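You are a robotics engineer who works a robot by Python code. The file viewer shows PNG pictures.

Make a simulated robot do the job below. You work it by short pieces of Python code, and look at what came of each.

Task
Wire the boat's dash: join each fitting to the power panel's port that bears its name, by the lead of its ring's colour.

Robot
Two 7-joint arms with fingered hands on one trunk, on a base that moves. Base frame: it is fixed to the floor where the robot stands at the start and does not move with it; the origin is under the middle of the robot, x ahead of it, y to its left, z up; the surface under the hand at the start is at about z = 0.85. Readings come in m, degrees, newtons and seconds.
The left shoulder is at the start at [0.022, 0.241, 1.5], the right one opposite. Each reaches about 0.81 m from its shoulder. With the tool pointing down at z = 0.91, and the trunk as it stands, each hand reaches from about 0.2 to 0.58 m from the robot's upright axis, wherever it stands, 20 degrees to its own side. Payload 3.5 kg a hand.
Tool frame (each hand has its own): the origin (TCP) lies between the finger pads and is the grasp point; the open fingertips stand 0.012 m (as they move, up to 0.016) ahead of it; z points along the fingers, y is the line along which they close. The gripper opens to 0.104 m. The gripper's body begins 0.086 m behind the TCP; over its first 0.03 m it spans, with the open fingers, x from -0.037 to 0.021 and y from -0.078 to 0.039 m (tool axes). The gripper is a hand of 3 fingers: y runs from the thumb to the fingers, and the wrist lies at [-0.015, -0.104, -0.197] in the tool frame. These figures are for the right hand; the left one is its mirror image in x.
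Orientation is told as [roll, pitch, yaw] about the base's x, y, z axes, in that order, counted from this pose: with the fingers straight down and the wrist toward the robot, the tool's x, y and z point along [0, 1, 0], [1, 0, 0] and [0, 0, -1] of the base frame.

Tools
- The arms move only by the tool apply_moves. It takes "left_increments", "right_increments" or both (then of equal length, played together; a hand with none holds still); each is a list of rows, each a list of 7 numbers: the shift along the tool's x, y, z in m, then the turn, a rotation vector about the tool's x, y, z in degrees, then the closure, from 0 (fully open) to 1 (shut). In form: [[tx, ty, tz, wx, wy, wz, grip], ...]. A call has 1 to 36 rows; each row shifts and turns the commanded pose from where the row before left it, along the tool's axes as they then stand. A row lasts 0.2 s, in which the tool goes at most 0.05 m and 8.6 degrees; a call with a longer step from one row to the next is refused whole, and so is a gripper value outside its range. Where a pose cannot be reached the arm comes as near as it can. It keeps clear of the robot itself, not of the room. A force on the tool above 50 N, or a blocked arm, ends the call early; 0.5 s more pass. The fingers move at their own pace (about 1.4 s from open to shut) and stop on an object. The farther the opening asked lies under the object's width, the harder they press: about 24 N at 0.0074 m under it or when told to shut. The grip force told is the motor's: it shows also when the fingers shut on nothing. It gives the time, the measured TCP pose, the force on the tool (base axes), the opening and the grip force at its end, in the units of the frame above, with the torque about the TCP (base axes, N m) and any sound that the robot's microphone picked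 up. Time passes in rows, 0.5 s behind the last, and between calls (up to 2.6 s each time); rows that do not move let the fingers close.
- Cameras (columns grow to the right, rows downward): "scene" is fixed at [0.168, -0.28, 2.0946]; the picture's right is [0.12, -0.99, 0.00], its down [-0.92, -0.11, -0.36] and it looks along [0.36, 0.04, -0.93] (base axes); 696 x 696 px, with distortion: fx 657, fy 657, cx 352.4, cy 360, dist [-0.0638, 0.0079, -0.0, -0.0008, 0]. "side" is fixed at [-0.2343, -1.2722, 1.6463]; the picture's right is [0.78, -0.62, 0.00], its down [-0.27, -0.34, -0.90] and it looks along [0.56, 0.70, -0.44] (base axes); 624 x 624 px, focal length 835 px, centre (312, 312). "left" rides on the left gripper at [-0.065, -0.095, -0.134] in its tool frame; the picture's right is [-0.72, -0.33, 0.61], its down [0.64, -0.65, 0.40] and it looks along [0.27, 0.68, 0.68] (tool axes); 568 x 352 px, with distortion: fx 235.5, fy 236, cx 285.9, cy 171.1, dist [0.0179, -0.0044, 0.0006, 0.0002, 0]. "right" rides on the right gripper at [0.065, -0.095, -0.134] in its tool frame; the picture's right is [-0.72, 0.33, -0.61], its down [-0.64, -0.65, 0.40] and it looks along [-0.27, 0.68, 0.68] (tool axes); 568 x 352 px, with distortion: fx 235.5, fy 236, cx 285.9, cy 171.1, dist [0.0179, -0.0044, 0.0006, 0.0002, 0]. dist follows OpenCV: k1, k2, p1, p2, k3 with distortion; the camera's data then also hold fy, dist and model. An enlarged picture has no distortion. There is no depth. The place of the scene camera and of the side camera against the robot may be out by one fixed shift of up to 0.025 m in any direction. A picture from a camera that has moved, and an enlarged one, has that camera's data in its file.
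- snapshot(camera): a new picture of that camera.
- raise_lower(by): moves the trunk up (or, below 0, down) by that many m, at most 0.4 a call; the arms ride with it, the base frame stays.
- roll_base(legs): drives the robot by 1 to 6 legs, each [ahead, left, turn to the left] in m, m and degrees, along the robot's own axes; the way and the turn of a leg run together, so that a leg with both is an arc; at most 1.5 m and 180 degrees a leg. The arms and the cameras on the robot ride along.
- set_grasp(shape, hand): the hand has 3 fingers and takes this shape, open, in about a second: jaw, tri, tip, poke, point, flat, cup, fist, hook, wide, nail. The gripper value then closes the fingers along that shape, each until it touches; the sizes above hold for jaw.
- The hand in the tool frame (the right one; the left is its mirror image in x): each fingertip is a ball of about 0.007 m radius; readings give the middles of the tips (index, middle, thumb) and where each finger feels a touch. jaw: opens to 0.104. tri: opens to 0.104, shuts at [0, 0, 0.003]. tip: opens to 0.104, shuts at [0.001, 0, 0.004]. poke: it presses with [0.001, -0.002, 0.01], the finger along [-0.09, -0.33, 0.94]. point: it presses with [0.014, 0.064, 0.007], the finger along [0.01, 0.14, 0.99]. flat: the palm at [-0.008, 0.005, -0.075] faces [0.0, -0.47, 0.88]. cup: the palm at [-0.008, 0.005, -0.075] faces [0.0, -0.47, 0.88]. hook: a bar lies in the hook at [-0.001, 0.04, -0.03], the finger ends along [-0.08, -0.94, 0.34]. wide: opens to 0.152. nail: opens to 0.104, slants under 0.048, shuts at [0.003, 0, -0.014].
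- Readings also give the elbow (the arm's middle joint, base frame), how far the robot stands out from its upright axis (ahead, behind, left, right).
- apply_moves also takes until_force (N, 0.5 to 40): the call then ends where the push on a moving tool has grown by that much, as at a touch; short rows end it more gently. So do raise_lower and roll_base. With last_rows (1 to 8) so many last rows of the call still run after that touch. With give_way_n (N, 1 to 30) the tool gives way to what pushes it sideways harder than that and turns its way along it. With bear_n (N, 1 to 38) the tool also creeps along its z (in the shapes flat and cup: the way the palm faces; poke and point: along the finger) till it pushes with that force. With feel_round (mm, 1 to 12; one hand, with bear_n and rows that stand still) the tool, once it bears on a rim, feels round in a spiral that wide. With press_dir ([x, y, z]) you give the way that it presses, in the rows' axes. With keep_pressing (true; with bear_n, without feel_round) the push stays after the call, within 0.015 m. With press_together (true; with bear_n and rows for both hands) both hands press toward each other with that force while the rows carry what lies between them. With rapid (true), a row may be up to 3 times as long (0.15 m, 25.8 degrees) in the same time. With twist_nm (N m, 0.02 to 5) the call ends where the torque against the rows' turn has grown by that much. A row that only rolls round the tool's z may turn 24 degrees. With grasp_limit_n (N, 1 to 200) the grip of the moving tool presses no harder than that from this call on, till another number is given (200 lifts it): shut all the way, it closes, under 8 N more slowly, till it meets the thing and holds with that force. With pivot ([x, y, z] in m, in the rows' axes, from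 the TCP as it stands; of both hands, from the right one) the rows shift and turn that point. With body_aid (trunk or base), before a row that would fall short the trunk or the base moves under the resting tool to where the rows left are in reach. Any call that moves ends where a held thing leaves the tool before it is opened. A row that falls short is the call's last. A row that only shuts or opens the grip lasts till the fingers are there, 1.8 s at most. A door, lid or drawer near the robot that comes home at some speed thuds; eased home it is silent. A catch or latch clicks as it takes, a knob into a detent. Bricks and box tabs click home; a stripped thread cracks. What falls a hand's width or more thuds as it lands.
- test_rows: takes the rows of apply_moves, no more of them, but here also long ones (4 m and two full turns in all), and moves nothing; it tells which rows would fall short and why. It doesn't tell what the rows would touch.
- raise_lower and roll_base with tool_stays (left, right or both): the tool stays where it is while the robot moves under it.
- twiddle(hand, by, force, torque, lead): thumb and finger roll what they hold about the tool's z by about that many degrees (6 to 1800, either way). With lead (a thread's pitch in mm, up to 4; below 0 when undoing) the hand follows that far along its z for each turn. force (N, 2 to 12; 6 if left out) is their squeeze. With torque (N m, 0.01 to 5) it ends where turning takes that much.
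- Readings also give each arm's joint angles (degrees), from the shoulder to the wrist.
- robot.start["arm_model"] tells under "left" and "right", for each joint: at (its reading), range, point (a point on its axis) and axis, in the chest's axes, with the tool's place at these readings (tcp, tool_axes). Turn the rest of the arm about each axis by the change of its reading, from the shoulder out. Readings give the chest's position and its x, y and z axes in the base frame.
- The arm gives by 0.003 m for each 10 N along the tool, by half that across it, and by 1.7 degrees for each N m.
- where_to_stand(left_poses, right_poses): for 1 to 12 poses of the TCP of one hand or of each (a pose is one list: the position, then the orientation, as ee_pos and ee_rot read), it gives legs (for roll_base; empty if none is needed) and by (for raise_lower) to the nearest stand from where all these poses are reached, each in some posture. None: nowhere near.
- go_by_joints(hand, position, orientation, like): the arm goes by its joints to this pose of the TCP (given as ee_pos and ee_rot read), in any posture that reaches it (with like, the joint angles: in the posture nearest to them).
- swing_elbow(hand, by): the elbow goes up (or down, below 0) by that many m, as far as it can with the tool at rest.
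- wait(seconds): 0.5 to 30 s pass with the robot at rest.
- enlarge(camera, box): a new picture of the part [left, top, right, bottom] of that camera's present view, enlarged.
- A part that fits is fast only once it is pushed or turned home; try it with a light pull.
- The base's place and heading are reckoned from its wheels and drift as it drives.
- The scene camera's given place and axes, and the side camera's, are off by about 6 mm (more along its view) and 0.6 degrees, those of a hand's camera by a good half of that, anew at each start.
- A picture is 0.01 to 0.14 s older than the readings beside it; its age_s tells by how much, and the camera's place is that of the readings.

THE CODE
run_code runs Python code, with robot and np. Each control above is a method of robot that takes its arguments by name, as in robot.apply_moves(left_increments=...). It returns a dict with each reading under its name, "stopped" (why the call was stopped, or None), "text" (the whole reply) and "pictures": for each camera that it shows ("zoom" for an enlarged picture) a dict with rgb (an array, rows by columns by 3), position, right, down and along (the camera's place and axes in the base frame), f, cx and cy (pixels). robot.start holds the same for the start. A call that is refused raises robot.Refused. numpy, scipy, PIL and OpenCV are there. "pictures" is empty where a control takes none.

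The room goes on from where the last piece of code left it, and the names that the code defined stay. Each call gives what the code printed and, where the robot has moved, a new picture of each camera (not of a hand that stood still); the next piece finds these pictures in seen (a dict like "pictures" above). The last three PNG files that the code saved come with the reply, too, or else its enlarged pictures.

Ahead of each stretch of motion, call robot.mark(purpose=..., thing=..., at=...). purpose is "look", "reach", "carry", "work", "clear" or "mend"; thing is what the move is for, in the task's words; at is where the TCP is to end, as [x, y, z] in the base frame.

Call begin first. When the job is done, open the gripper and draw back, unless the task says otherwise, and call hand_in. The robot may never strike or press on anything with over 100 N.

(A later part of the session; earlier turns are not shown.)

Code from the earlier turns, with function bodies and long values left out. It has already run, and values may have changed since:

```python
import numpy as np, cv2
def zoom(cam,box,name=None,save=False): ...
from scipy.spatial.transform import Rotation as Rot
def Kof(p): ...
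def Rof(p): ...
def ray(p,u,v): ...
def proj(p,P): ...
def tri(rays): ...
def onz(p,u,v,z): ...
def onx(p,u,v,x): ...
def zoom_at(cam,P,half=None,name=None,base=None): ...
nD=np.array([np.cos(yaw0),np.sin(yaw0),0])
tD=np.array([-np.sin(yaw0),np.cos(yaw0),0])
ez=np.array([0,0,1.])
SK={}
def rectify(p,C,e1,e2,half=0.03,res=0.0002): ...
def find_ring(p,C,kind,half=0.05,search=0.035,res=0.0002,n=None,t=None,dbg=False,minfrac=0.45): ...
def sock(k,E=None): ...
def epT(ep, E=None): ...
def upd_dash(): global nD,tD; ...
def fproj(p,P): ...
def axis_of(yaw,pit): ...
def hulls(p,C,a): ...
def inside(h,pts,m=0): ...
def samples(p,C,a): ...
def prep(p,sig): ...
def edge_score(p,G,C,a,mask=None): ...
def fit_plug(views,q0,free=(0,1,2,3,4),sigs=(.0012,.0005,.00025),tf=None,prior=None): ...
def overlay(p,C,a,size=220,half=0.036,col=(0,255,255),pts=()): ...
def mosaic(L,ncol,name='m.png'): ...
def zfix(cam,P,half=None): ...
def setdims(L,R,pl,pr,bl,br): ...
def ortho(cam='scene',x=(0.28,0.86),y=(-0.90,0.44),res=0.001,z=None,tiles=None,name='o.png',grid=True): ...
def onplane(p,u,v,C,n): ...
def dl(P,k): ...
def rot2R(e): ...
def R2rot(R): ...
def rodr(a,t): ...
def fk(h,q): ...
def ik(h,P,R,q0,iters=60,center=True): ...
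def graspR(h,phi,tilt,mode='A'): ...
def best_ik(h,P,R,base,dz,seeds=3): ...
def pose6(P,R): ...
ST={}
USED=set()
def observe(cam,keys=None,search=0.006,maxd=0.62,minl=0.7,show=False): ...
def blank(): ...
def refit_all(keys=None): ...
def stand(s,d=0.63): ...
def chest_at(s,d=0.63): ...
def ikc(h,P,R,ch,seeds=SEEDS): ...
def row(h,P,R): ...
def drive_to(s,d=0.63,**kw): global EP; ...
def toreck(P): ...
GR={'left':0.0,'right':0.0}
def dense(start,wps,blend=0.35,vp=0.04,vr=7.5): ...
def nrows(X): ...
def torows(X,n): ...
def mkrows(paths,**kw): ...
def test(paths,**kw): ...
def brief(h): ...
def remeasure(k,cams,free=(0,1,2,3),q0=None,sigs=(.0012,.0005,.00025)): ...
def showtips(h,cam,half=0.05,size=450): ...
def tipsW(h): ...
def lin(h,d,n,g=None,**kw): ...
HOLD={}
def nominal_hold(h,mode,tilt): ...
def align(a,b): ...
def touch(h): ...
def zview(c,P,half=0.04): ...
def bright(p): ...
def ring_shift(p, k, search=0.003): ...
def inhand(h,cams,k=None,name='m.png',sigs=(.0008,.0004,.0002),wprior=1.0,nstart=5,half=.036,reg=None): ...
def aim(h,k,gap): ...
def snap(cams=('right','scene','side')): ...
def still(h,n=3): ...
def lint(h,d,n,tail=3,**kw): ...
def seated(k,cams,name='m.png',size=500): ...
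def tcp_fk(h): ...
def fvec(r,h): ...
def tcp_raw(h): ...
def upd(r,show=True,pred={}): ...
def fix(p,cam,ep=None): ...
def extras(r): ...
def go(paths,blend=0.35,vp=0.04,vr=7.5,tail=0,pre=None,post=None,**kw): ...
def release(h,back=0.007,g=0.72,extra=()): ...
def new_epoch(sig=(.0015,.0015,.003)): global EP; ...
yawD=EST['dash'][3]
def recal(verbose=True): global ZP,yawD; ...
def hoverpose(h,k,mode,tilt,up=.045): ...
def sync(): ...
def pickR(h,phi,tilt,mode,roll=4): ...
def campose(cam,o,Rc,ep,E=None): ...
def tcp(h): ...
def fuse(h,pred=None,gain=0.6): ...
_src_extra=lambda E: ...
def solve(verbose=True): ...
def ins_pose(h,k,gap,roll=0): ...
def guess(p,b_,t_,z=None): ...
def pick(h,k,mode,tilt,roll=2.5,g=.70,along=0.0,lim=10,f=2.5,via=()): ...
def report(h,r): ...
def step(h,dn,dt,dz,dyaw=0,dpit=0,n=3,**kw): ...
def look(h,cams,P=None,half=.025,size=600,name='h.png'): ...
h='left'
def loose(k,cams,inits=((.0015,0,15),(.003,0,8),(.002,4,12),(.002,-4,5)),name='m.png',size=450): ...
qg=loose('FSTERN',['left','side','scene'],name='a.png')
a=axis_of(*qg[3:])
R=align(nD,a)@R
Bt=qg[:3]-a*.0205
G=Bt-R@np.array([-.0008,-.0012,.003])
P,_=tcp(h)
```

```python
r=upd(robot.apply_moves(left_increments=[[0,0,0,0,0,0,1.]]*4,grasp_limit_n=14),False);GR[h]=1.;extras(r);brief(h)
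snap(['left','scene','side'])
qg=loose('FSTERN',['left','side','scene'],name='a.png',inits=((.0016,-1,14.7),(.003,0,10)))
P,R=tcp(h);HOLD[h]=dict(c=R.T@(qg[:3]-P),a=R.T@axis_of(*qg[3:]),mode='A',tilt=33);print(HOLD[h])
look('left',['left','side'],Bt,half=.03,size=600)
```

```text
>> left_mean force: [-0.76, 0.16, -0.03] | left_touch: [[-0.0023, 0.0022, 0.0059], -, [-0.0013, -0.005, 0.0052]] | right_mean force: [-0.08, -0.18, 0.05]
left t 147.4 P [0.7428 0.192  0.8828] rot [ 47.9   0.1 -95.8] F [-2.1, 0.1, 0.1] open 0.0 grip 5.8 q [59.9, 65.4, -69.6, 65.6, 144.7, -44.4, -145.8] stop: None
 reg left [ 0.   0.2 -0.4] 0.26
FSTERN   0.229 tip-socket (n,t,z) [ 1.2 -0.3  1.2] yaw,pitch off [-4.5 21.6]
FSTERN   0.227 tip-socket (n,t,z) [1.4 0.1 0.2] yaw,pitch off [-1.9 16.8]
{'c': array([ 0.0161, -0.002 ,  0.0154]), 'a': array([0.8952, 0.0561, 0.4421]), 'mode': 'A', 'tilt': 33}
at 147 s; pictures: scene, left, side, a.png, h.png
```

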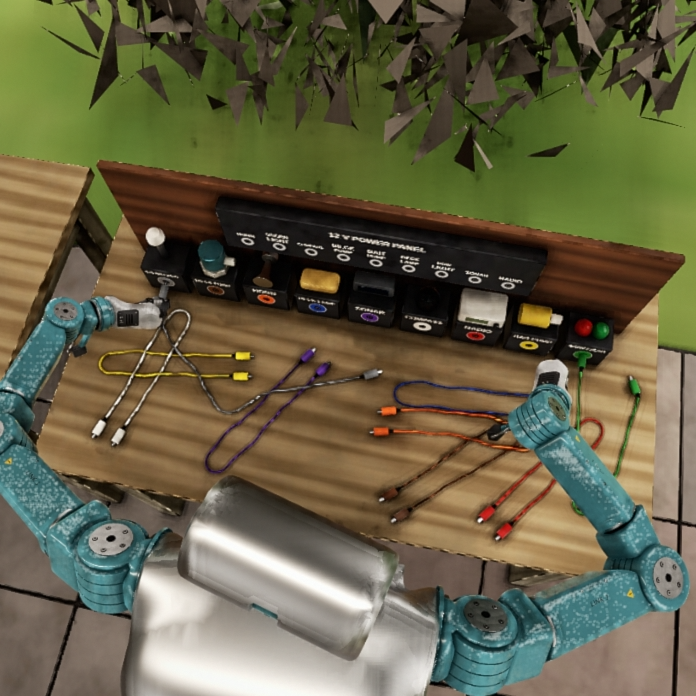

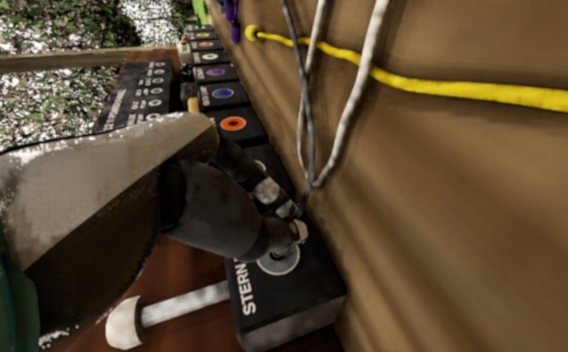

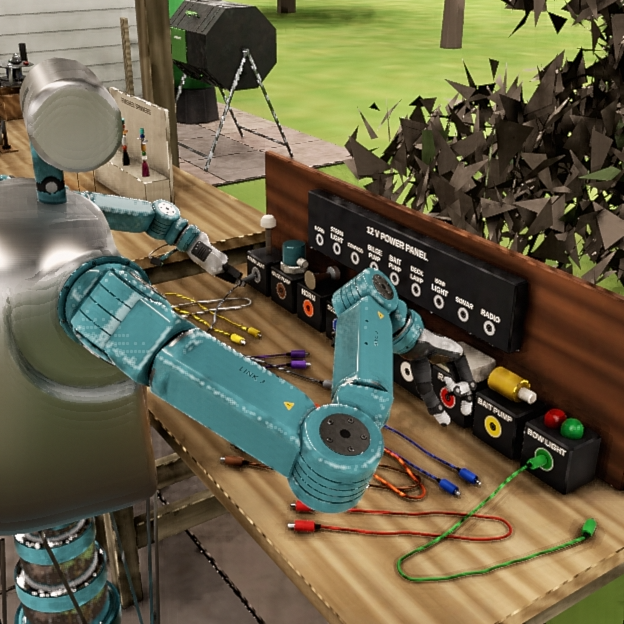

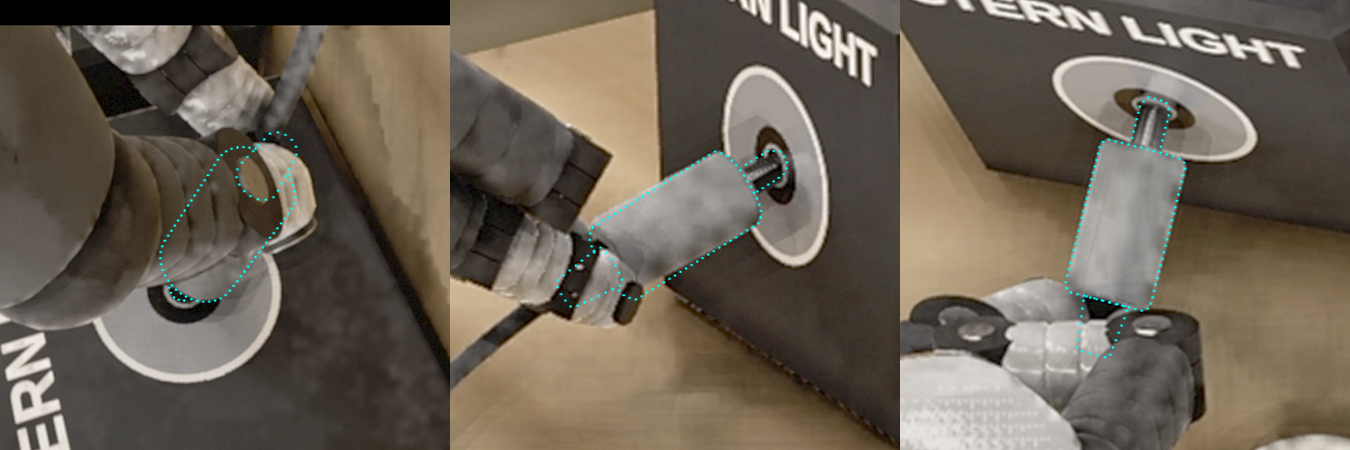

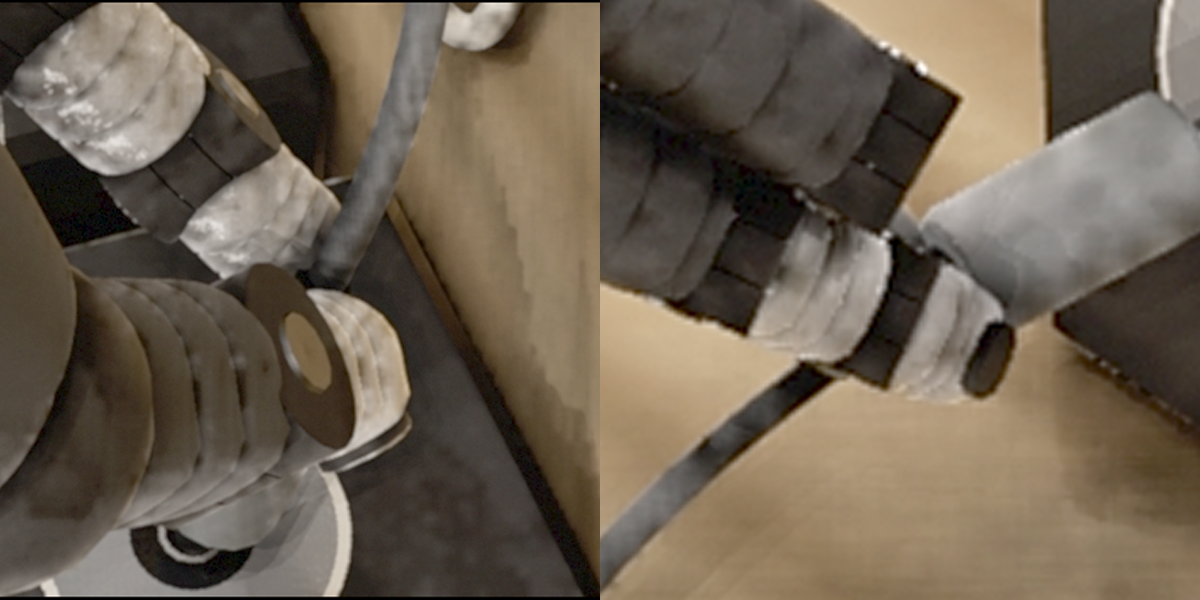

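```python
a=axis_of(yawD+np.radians(-2),np.radians(17.5)); M=SK['FSTERN']
P,R=tcp(h); wp=[]
for u in (.5,1.):
    dR=Rot.from_rotvec(u*Rot.from_matrix(align(a,nD)).as_rotvec()).as_matrix(); wp.append((M+dR@(P-M)+nD*.001*u,dR@R,1.))
r=go({h:wp},vp=.005,vr=4,blend=.15,tail=2);report(h,r)
snap(['left','scene','side'])
qg=loose('FSTERN',['left','side','scene'],name='a.png',inits=((.0016,0,0),(.003,0,5),(.002,3,-3)))
```

```text
>> left_mean force: [-1.94, -0.07, -0.15] | left_touch: [[-0.002, 0.0031, 0.0058], -, [-0.0005, -0.003, 0.0048]] | right_mean force: [-0.2, -0.25, -0.11]
left t 149.5 P [0.7426 0.1909 0.8968] rot [ 30.5  -0.1 -93.6] F [-1.7, -0.5, -0.6] open 0.0 grip 6.2 q [72.7, 59.8, -75.0, 56.8, 129.4, -59.1, -120.8] stop: None
   err mm [-0.4  0.4  0.8] deg [-0.2  -0.09  0.28] 8 rows; elbow [0.3914, 0.2787, 1.1388]
F n,t,z [-1.93 -0.23 -0.15] T [-0.01, 0.03, 0.02] TCP [-42.4  -1.4   5.1] rot [30.5, -0.1, -93.6] grip 6.2 [[-0.002, 0.0031, 0.0058], None, [-0.0005, -0.003, 0.0048]] None []
 reg left [-0.7 -1.2  1.2] 0.28
FSTERN   0.186 tip-socket (n,t,z) [ 2.6 -0.   0.2] yaw,pitch off [-1.   0.8]
FSTERN   0.181 tip-socket (n,t,z) [2.7 0.2 0.2] yaw,pitch off [-0.8  0.8]
FSTERN   0.160 tip-socket (n,t,z) [ 2.   1.6 -0.3] yaw,pitch off [ 6.9 -2.6]
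at 150 s; pictures: scene, left, side, a.png
```

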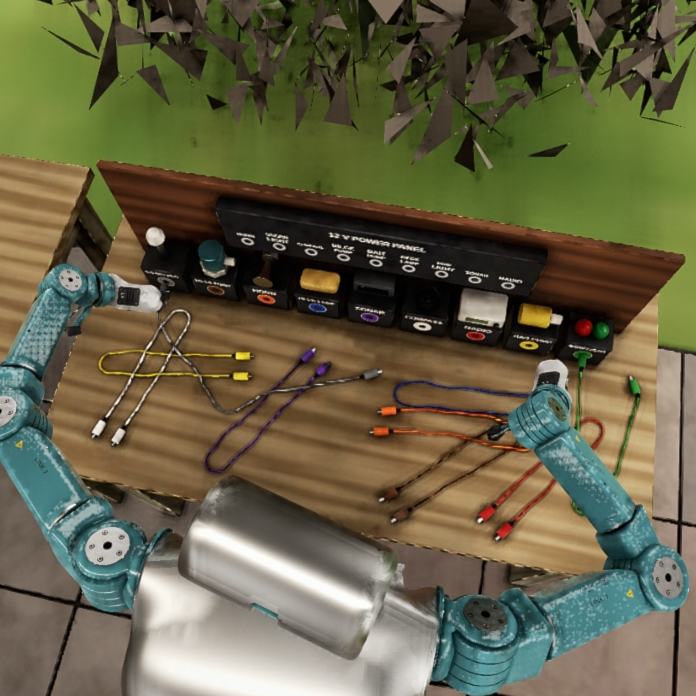

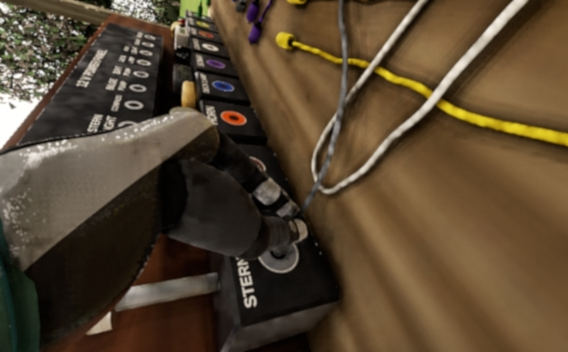

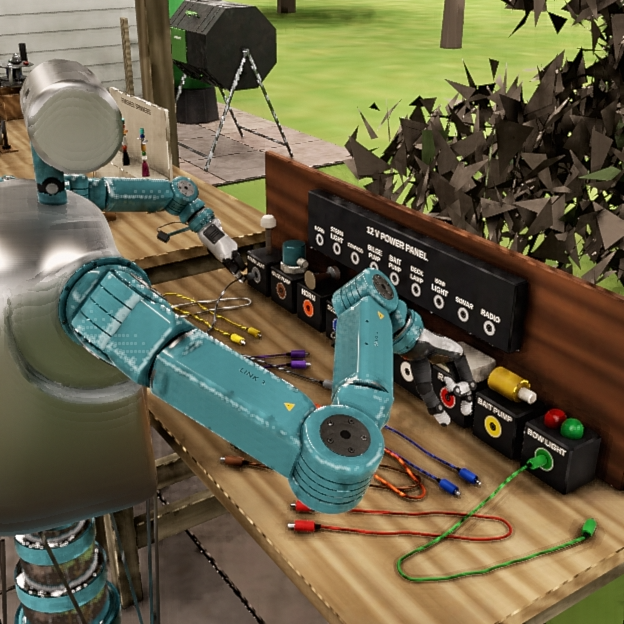

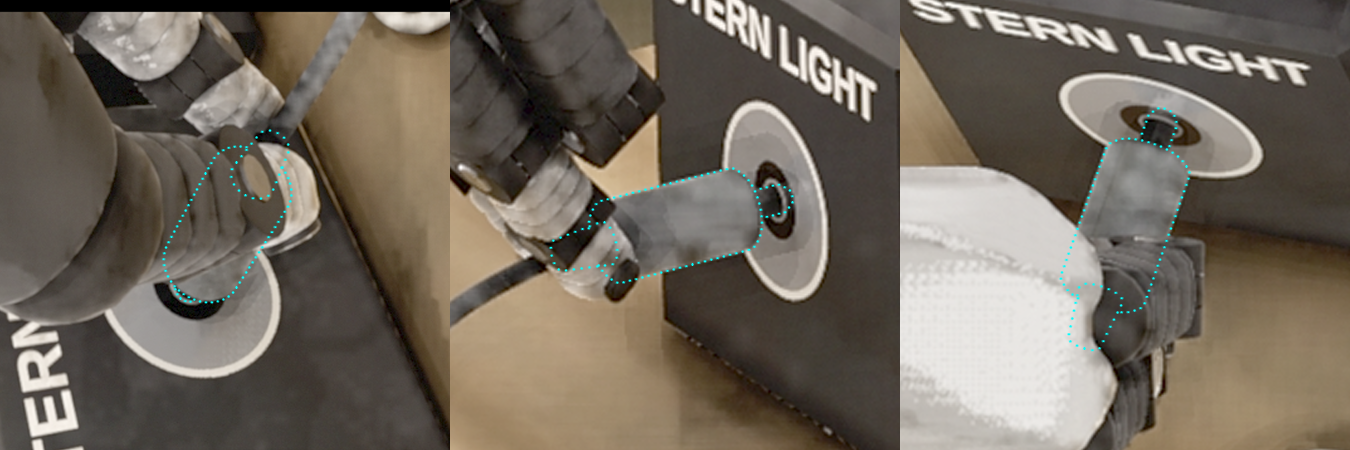

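```python
robot.mark(purpose='work',thing='grey plug into stern light',at=toreck(tcp(h)[0]+nD*.008))
r=step(h,8,0,0,n=4,grasp_limit_n=24)
snap(['left','scene','side'])
qg=loose('FSTERN',['left','side','scene'],name='a.png',inits=((.003,0,0),(.005,0,5),(.008,0,0)))
```

```text
F n,t,z [-1.4  -0.22  2.39] T [-0.01, 0.02, 0.01] TCP [-34.   -1.8   6.8] rot [30.5, -0.1, -93.6] grip 10.6 None None []
 reg left [-0.4 -0.5  0.3] 0.27
FSTERN   0.149 tip-socket (n,t,z) [ 8.7  2.3 -0.4] yaw,pitch off [ 9.7 -3. ]
FSTERN   0.146 tip-socket (n,t,z) [9.2 0.8 0.1] yaw,pitch off [4.  0.2]
FSTERN   0.099 tip-socket (n,t,z) [ 3.2  0.9 -0.3] yaw,pitch off [5.5 5.4]
at 151 s; pictures: scene, left, side, a.png
```

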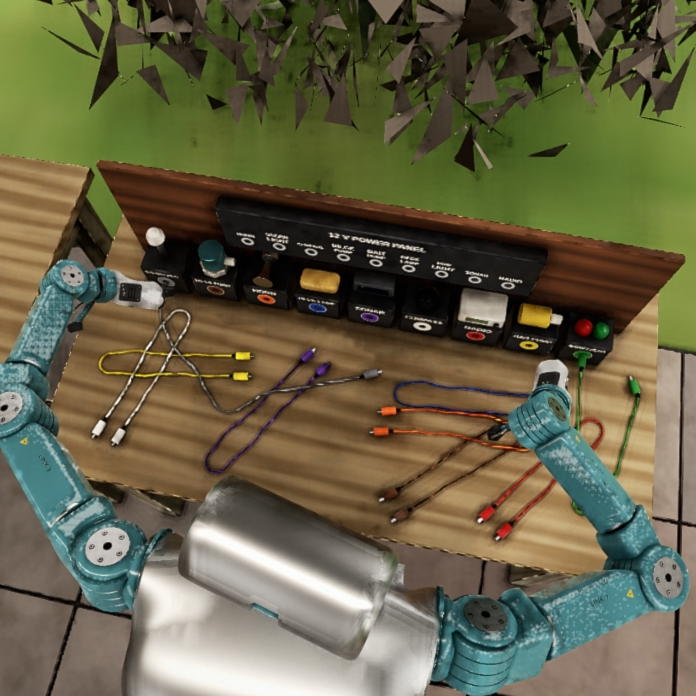

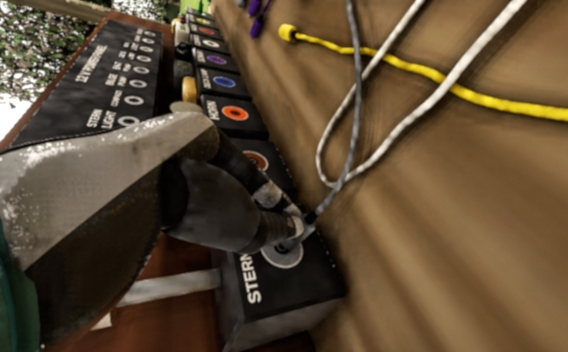

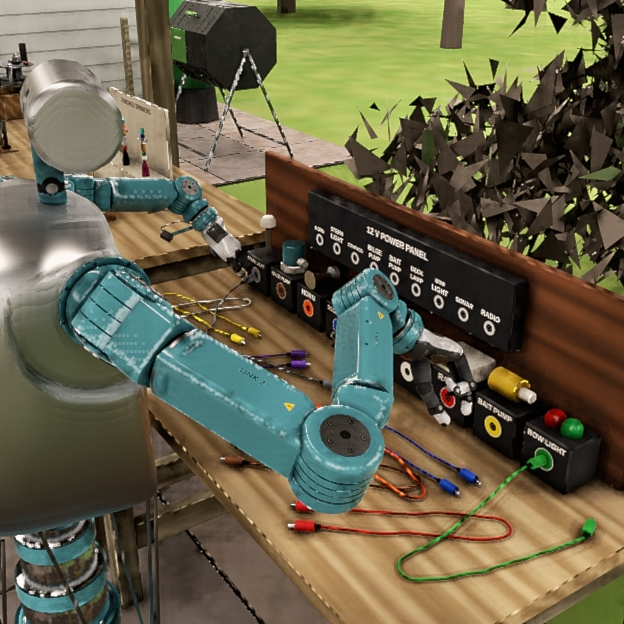

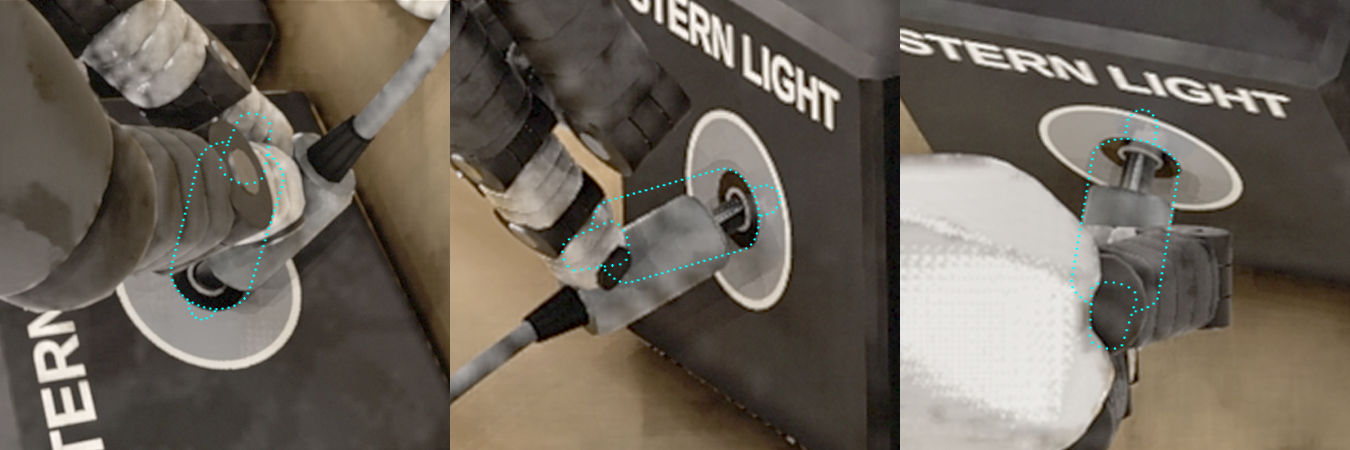

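```python
P,R=tcp(h)
robot.mark(purpose='mend',thing='grey plug',at=toreck(SK['FSTERN']-nD*.022))
r=go({h:[(P+ez*.003,R,.90),(P+nD*.004+ez*.004,R,.74)]},vp=.008,blend=.15,tail=1)
snap(['left','scene','side'])
qg=loose('FSTERN',['left','side','scene'],name='a.png',inits=((.0016,0,15),(.0016,4,18),(.0025,2,10)))
def regrip_pose(h,q,mode,tilt,down=.0012,along=-.001):
    a=axis_of(*q[3:]); R0_=graspR(h,yawD,tilt,mode); R=align(nD,a)@R0_
    up=align(nD,a)@ez
    return q[:3]+a*along+up*down-R@np.array([0,-.0015,0])-a*.002,R
G,R=regrip_pose(h,qg,'A',35); print(G,R2rot(R),R.T@(qg[:3]-G))
r=go({h:[(G,R,.74)]},vp=.008,vr=5,tail=1)
snap(['left','scene','side'])
look('left',['left','side'],qg[:3],half=.035,size=600)
```

```text
left t 152.6 P [0.7551 0.1892 0.9014] rot [ 30.5   0.  -93.7] F [0.0, 0.5, -1.2] open 0.026 grip 0.0 q [74.1, 56.8, -74.6, 52.1, 128.7, -61.1, -121.4] stop: None
   err mm [ 0.1 -0.2 -1. ] deg [ 0.1  -0.01 -0.1 ] 4 rows; elbow [0.405, 0.2684, 1.1388]
 reg left [-0.5 -0.9  0.7] 0.12
FSTERN   0.206 tip-socket (n,t,z) [2.1 0.2 0.2] yaw,pitch off [-0.2 17. ]
FSTERN   0.206 tip-socket (n,t,z) [2.1 0.2 0.2] yaw,pitch off [-0.2 17.1]
FSTERN   0.206 tip-socket (n,t,z) [ 2.2  0.3 -0.1] yaw,pitch off [-0.1 16.6]
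[0.7619 0.1894 0.8854] [ 52.0489   0.0219 -94.9765] [ 0.0018 -0.0015  0.0027]
left t 154.3 P [0.762  0.19   0.8852] rot [ 51.7  -0.1 -95.1] F [-0.9, 0.1, 0.4] open 0.0264 grip 0.0 q [55.5, 61.8, -60.8, 61.9, 141.6, -45.0, -147.9] stop: None
   err mm [ 0.1  0.6 -0.2] deg [-0.09  0.36 -0.15] 8 rows; elbow [0.3634, 0.2893, 1.1048]
at 154 s; pictures: scene, left, side, a.png, h.png
```

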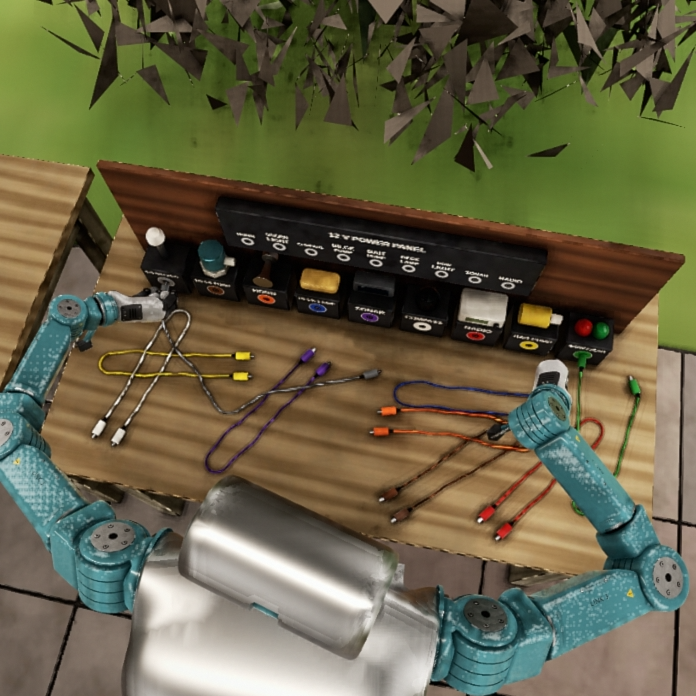

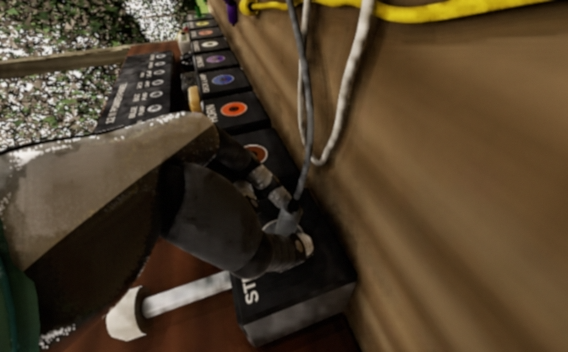

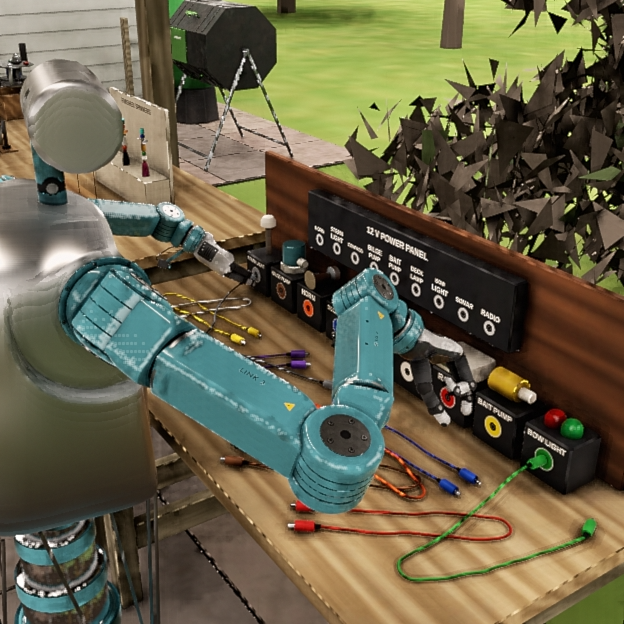

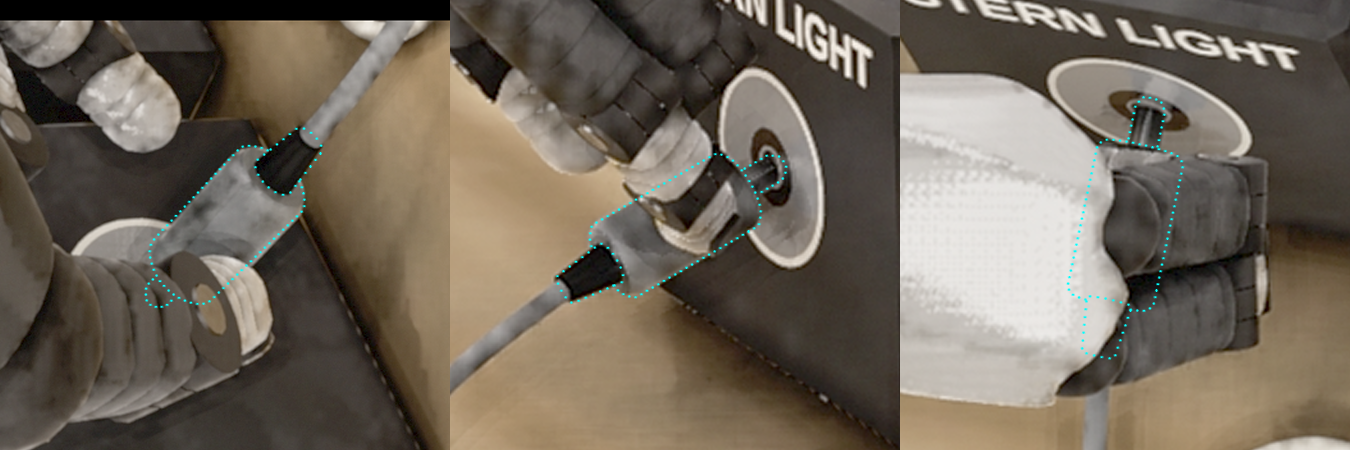

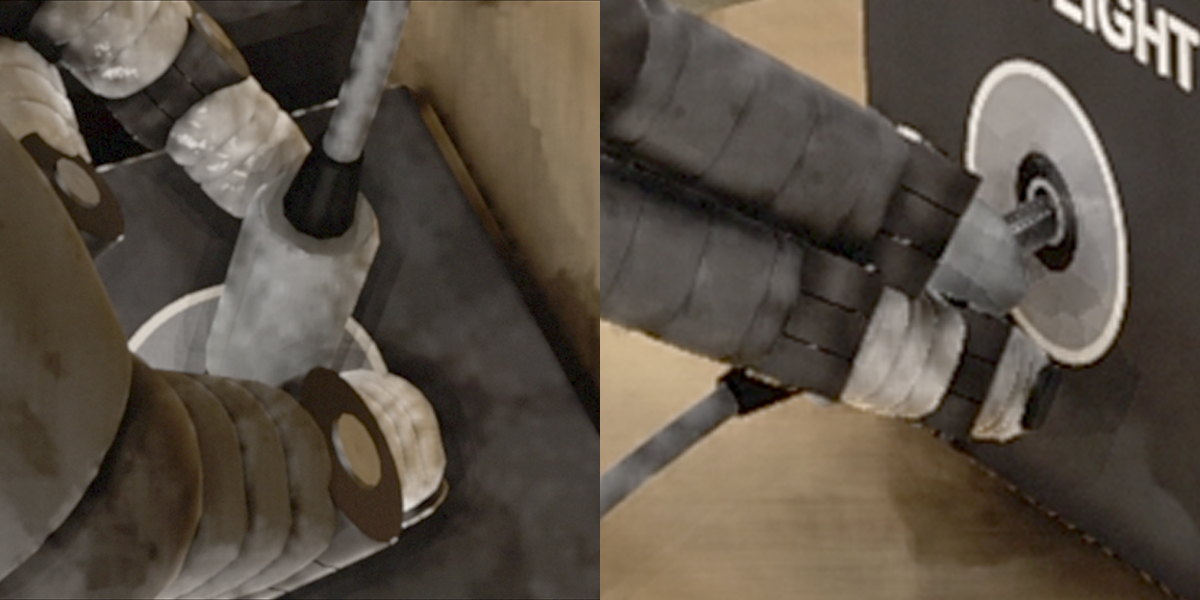

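```python
r=upd(robot.apply_moves(left_increments=[[0,0,0,0,0,0,1.]]*4,grasp_limit_n=24),False);GR[h]=1.;extras(r);brief(h)
snap(['left','scene','side'])
qg=loose('FSTERN',['left','side','scene'],name='b.png',inits=((.0021,0,17),(.0021,3,14)))
def level(h,k,a,fwd=.001,vr=5):
    M=SK[k];P,R=tcp(h); wp=[]
    for u in (.5,1.):
        dR=Rot.from_rotvec(u*Rot.from_matrix(align(a,nD)).as_rotvec()).as_matrix(); wp.append((M+dR@(P-M)+nD*fwd*u,dR@R,1.))
    r=go({h:wp},vp=.005,vr=vr,blend=.15,tail=2);report(h,r); return r
if ST[h+'_grip_force']>15:
    level(h,'FSTERN',axis_of(*qg[3:]))
    snap(['left','scene','side'])
    qg=loose('FSTERN',['left','side','scene'],name='a.png',inits=((.002,0,0),(.003,0,4),(.003,3,-3)))
```

```text
>> left_mean force: [0.02, 0.08, 0.07] | left_touch: [[-0.0005, 0.0071, 0.0023], -, [-0.0005, -0.0069, 0.002]] | right_mean force: [-0.04, 0.06, 0.06]
left t 156.5 P [0.7622 0.1904 0.8852] rot [ 51.5  -0.3 -95. ] F [0.8, 0.6, 0.3] open 0.0106 grip 23.8 q [55.6, 61.8, -60.8, 61.8, 141.6, -45.0, -147.8] stop: None
 reg left [-0.3  0.2 -1.7] 0.13
FSTERN   0.159 tip-socket (n,t,z) [1.2 0.2 0. ] yaw,pitch off [ 2.7 11.9]
FSTERN   0.159 tip-socket (n,t,z) [1.1 0.  0.3] yaw,pitch off [ 2.1 12.3]
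  >> left_mean force: [-1.18, -0.04, -0.37] | left_touch: [[-0.0001, 0.0065, 0.0032], -, [-0.0002, -0.0069, 0.0008]] | right_mean force: [0.23, -0.13, -0.04]
left t 157.8 P [0.762  0.1913 0.8899] rot [ 40.   -0.4 -97.7] F [-1.8, 0.2, -0.2] open 0.0106 grip 23.9 q [66.5, 56.8, -66.8, 50.9, 132.9, -59.0, -136.0] stop: None
   err mm [-0.4 -0.2 -0.1] deg [ 0.16 -0.4  -0.1 ] 6 rows; elbow [0.3954, 0.2697, 1.1199]
F n,t,z [-1.17 -0.14 -0.37] T [-0.02, 0.0, 0.01] TCP [-23.1   0.6  -1.7] rot [40.0, -0.4, -97.7] grip 23.9 [[-0.0001, 0.0065, 0.0032], None, [-0.0002, -0.0069, 0.0008]] None []
 reg left [-0.8 -0.6  0.1] 0.14
FSTERN   0.168 tip-socket (n,t,z) [ 1.   0.2 -0.1] yaw,pitch off [-2.   2.5]
FSTERN   0.168 tip-socket (n,t,z) [ 1.   0.2 -0.1] yaw,pitch off [-1.9  2.4]
FSTERN   0.136 tip-socket (n,t,z) [0.  0.5 0.2] yaw,pitch off [4.2 0.1]
at 158 s; pictures: scene, left, side, b.png, a.png
```

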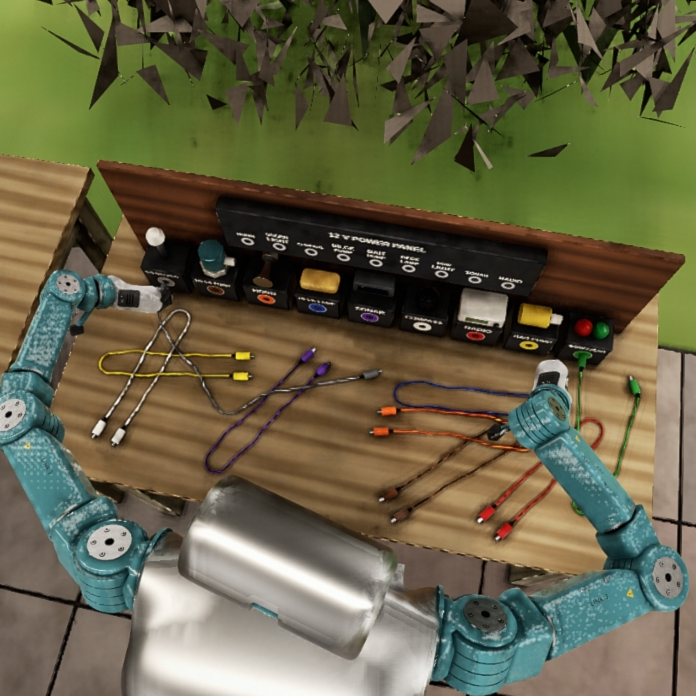

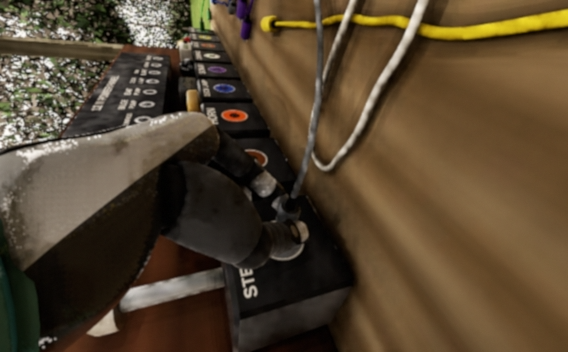

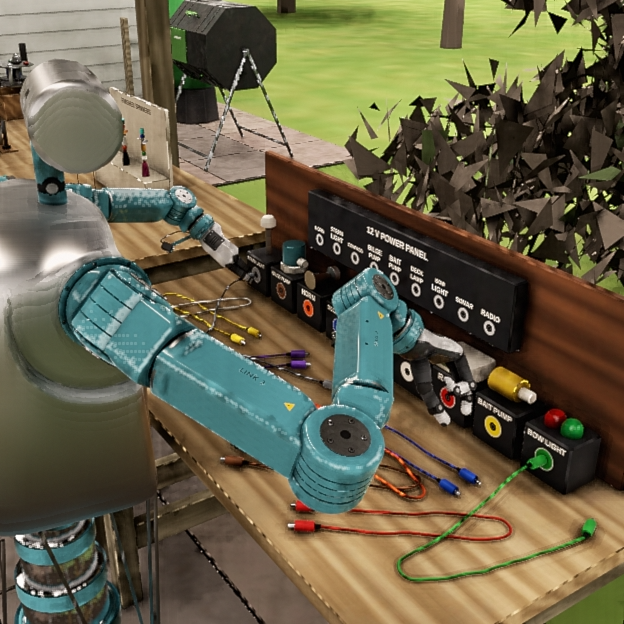

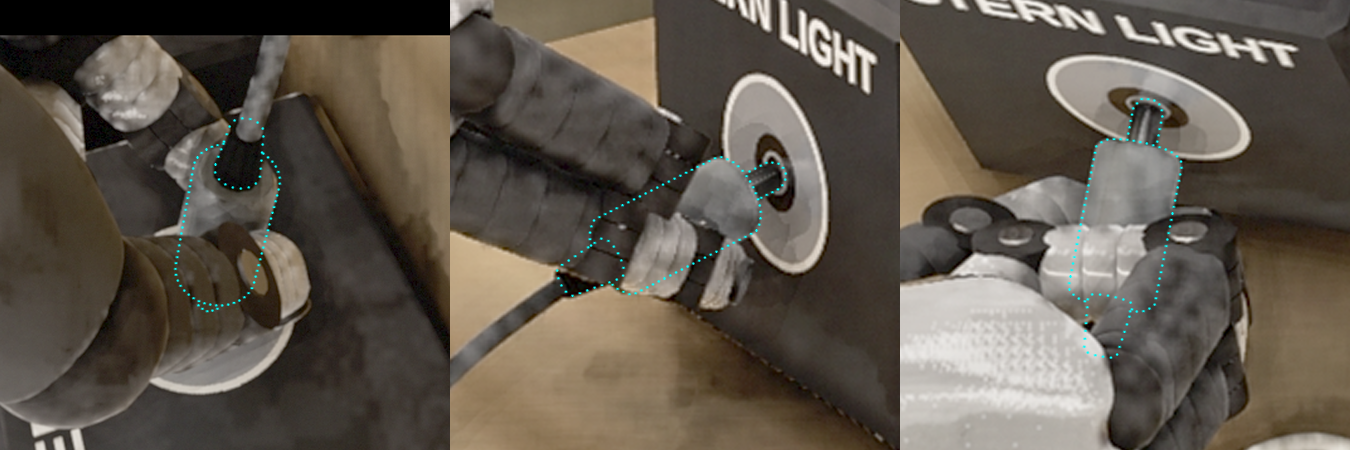

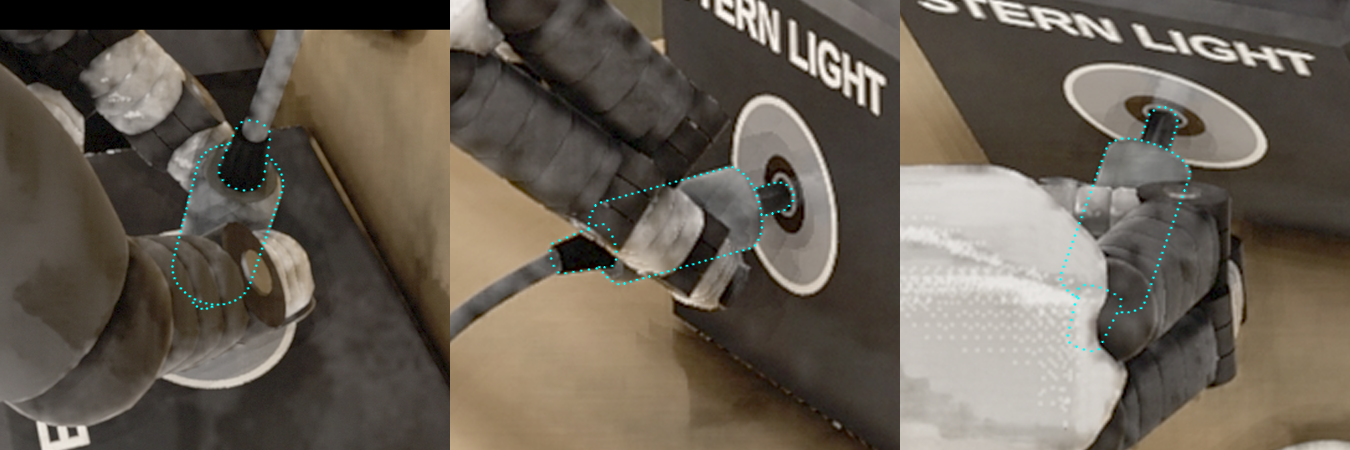

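```python
robot.mark(purpose='work',thing='grey plug into stern light',at=toreck(tcp(h)[0]+nD*.009))
r=step(h,9,-0.3,0.8,dpit=-2,n=4)
snap(['left','scene','side'])
qg=loose('FSTERN',['left','side','scene'],name='a.png',inits=((.003,0,0),(.005,0,2),(.002,3,-3)))
```

```text
F n,t,z [-9.72 -1.8  -1.26] T [0.01, -0.01, -0.06] TCP [-17.7  -0.1  -1. ] rot [37.7, -0.4, -97.8] grip 24.1 [[-0.0009, 0.0071, 0.003], None, [-0.0011, -0.0067, 0.0016]] None []
 reg left [-0.9 -0.9  0.7] 0.16
FSTERN   0.168 tip-socket (n,t,z) [ 4.7 -0.   0.2] yaw,pitch off [-0.7  1.7]
FSTERN   0.168 tip-socket (n,t,z) [ 4.7 -0.   0.2] yaw,pitch off [-0.8  1.7]
FSTERN   0.128 tip-socket (n,t,z) [3.4 0.4 0.2] yaw,pitch off [ 5.8 -1.1]
at 159 s; pictures: scene, left, side, a.png
```

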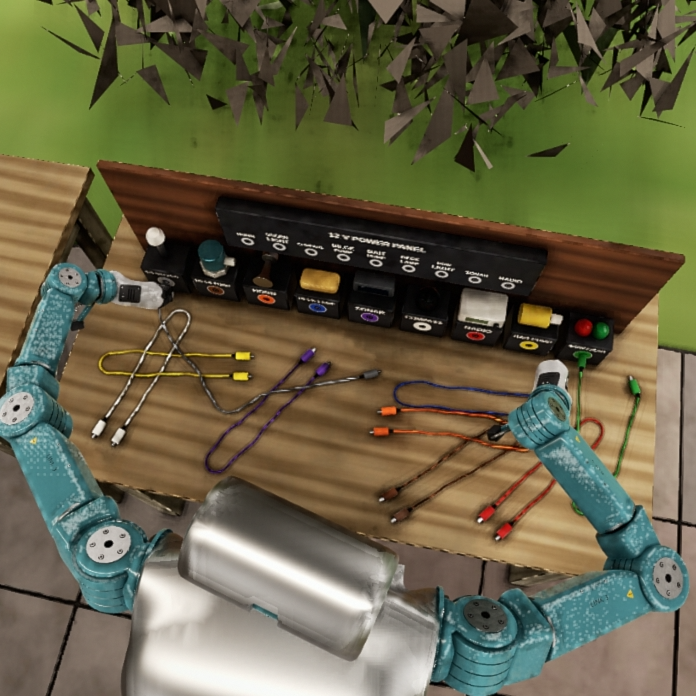

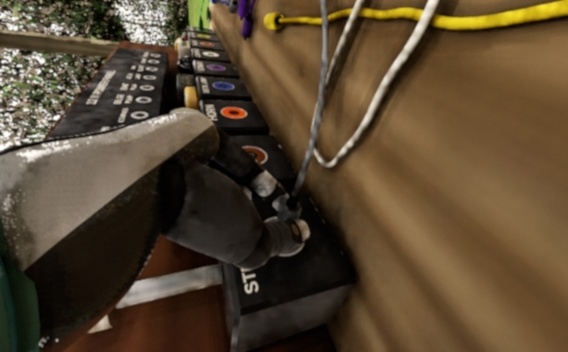

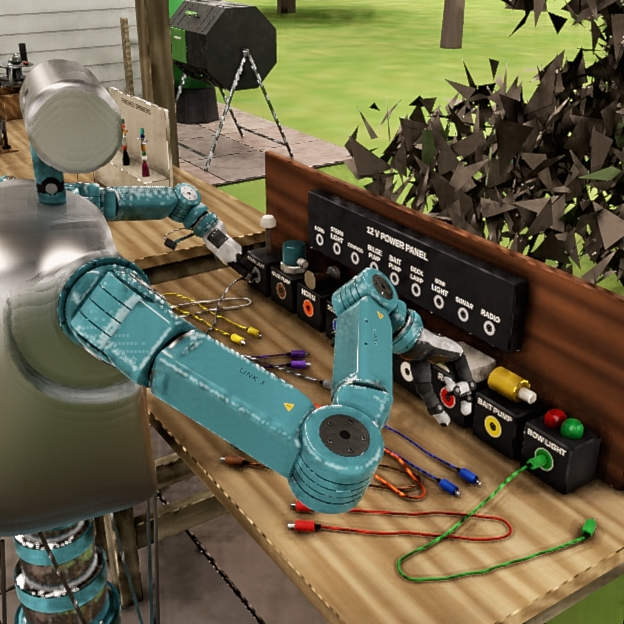

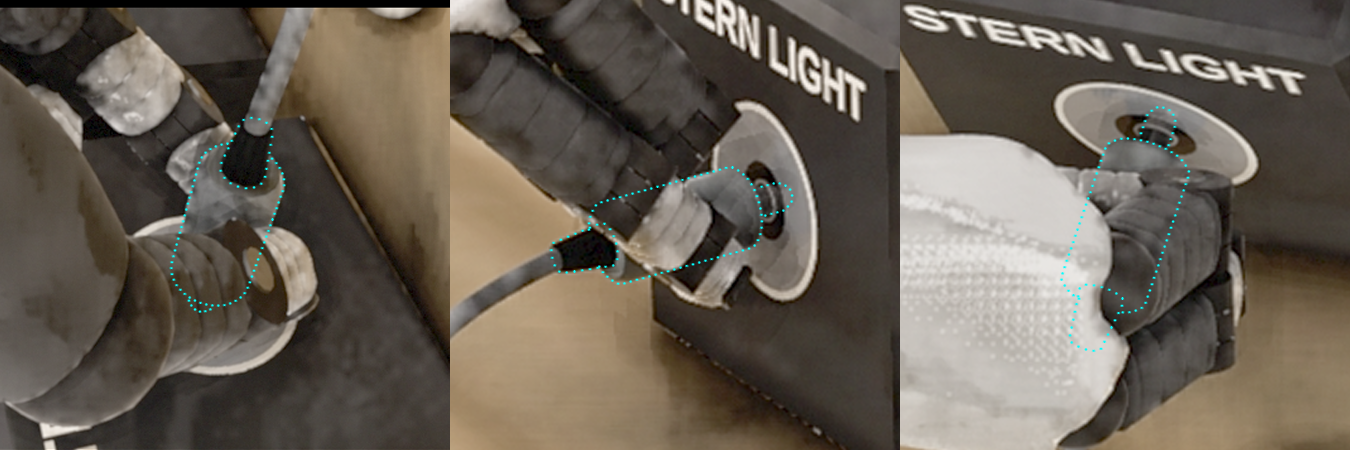

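```python
r=step(h,7.5,-0.5,-0.2,dyaw=-2,n=4)
snap(['left','scene','side'])
qg=loose('FSTERN',['left','side','scene'],name='a.png',inits=((.009,0,0),(.005,0,2)))
```

```text
F n,t,z [-8.2  -0.1  -7.63] T [-0.05, -0.04, 0.0] TCP [-9.   0.1 -7. ] rot [37.7, -0.1, -100.0] grip 24.2 [[-0.0007, 0.0052, -0.0038], None, [-0.002, -0.0033, -0.0067]] None ['heard: snap']
 reg left [ 0.4  0.3 -0.1] 0.1
FSTERN   0.097 tip-socket (n,t,z) [7.9 2.2 1.2] yaw,pitch off [14.1  6.7]
FSTERN   0.072 tip-socket (n,t,z) [4.  0.7 0.6] yaw,pitch off [7.2 3.1]
at 161 s; pictures: scene, left, side, a.png
```

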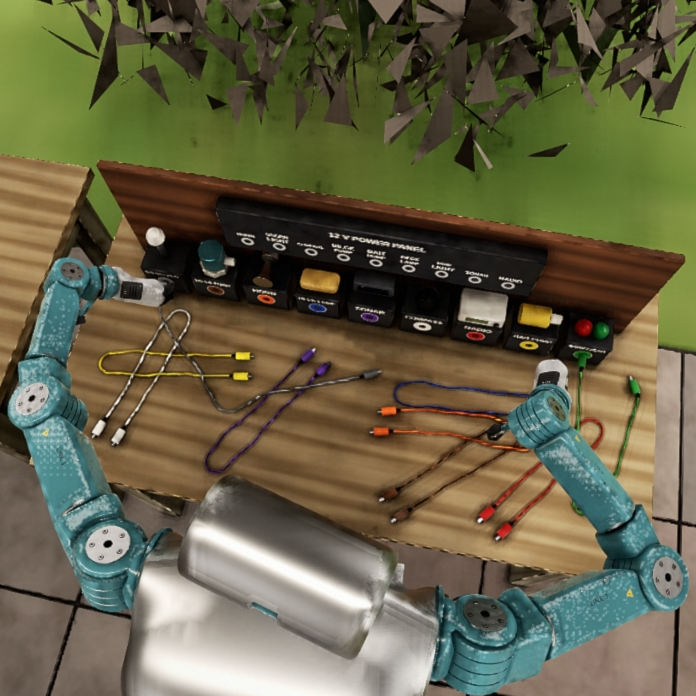

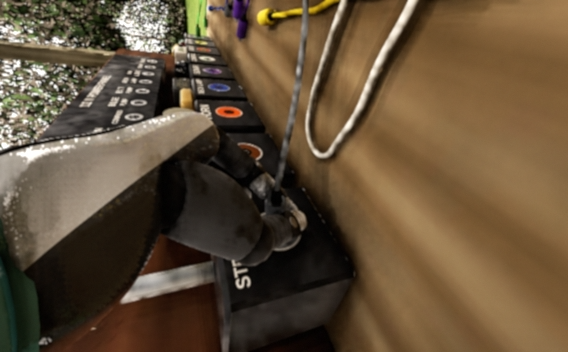

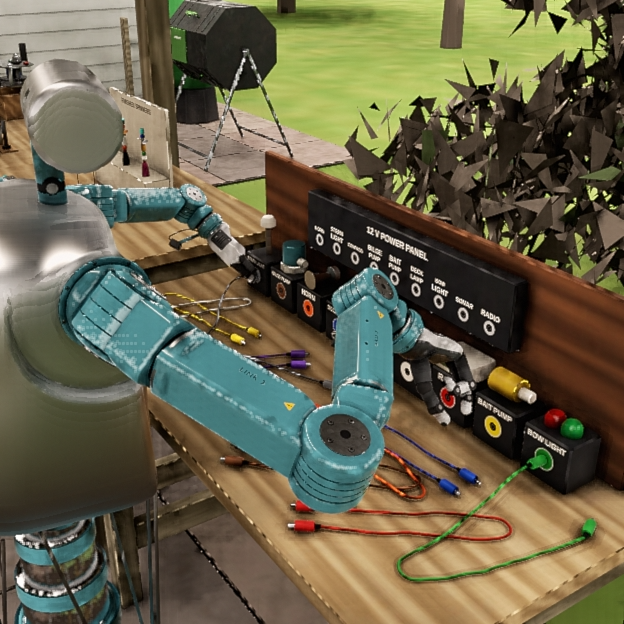

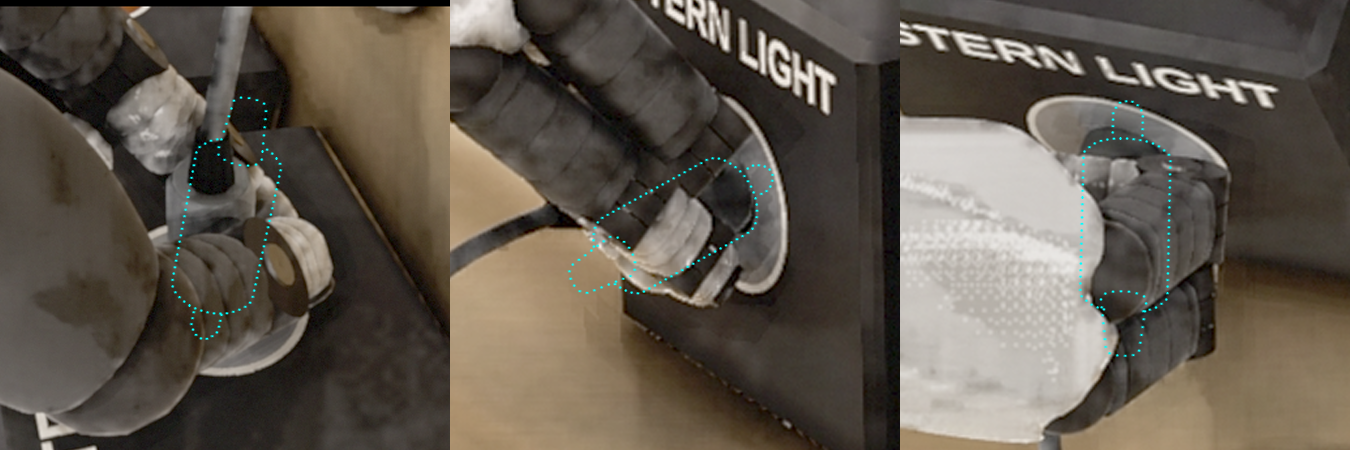

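```python
robot.mark(purpose='clear',thing='grey plug',at=toreck([.70,.17,.96]))
P,R=tcp(h); d=R.T@(-nD*.007)
r=upd(robot.apply_moves(left_increments=[[*map(float,d*.6),0,0,0,.9],[*map(float,d*.4),0,0,0,.8],[0,0,0,0,0,0,.68]]),False);GR[h]=.68;extras(r);brief(h)
P,R=tcp(h)
go({h:[(P+ez*.035-nD*.012,R,.68),(np.array([.70,.15,.965]),graspR(h,np.radians(-12),35,'A'),.70)]},vp=.025)
snap(['left','scene','side'])
USED.add('FSTERN')
_=seated('FSTERN',['left','scene','side'])
```

```text
left t 162.4 P [0.7714 0.1897 0.8908] rot [ 38.1  -0.3 -99.7] F [-0.3, 0.8, -0.1] open 0.033 grip 0.0 q [69.9, 51.5, -66.8, 41.3, 130.7, -65.5, -137.8] stop: None
left t 164.3 P [0.6996 0.1496 0.9647] rot [  34.9   -0.1 -101.8] F [0.5, -0.8, -0.3] open 0.0313 grip 0.0 q [70.3, 70.8, -66.7, 81.3, 125.2, -58.6, -114.0] stop: None
   err mm [-0.4 -0.4 -0.3] deg [-0.08  0.12  0.17] 7 rows; elbow [0.3468, 0.3098, 1.1589]
 reg left [-1.6 -1.5  1.2] 0.28
FSTERN   0.312 tip-socket (n,t,z) [ 8.  -0.  -0.2] yaw,pitch off [ 0.8 -3.5]
FSTERN   0.302 tip-socket (n,t,z) [8.6 0.3 0.4] yaw,pitch off [ 1.2 -2.4]
FSTERN   0.302 tip-socket (n,t,z) [8.6 0.3 0.4] yaw,pitch off [ 1.2 -2.3]
at 164 s; pictures: scene, left, side, m.png
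```

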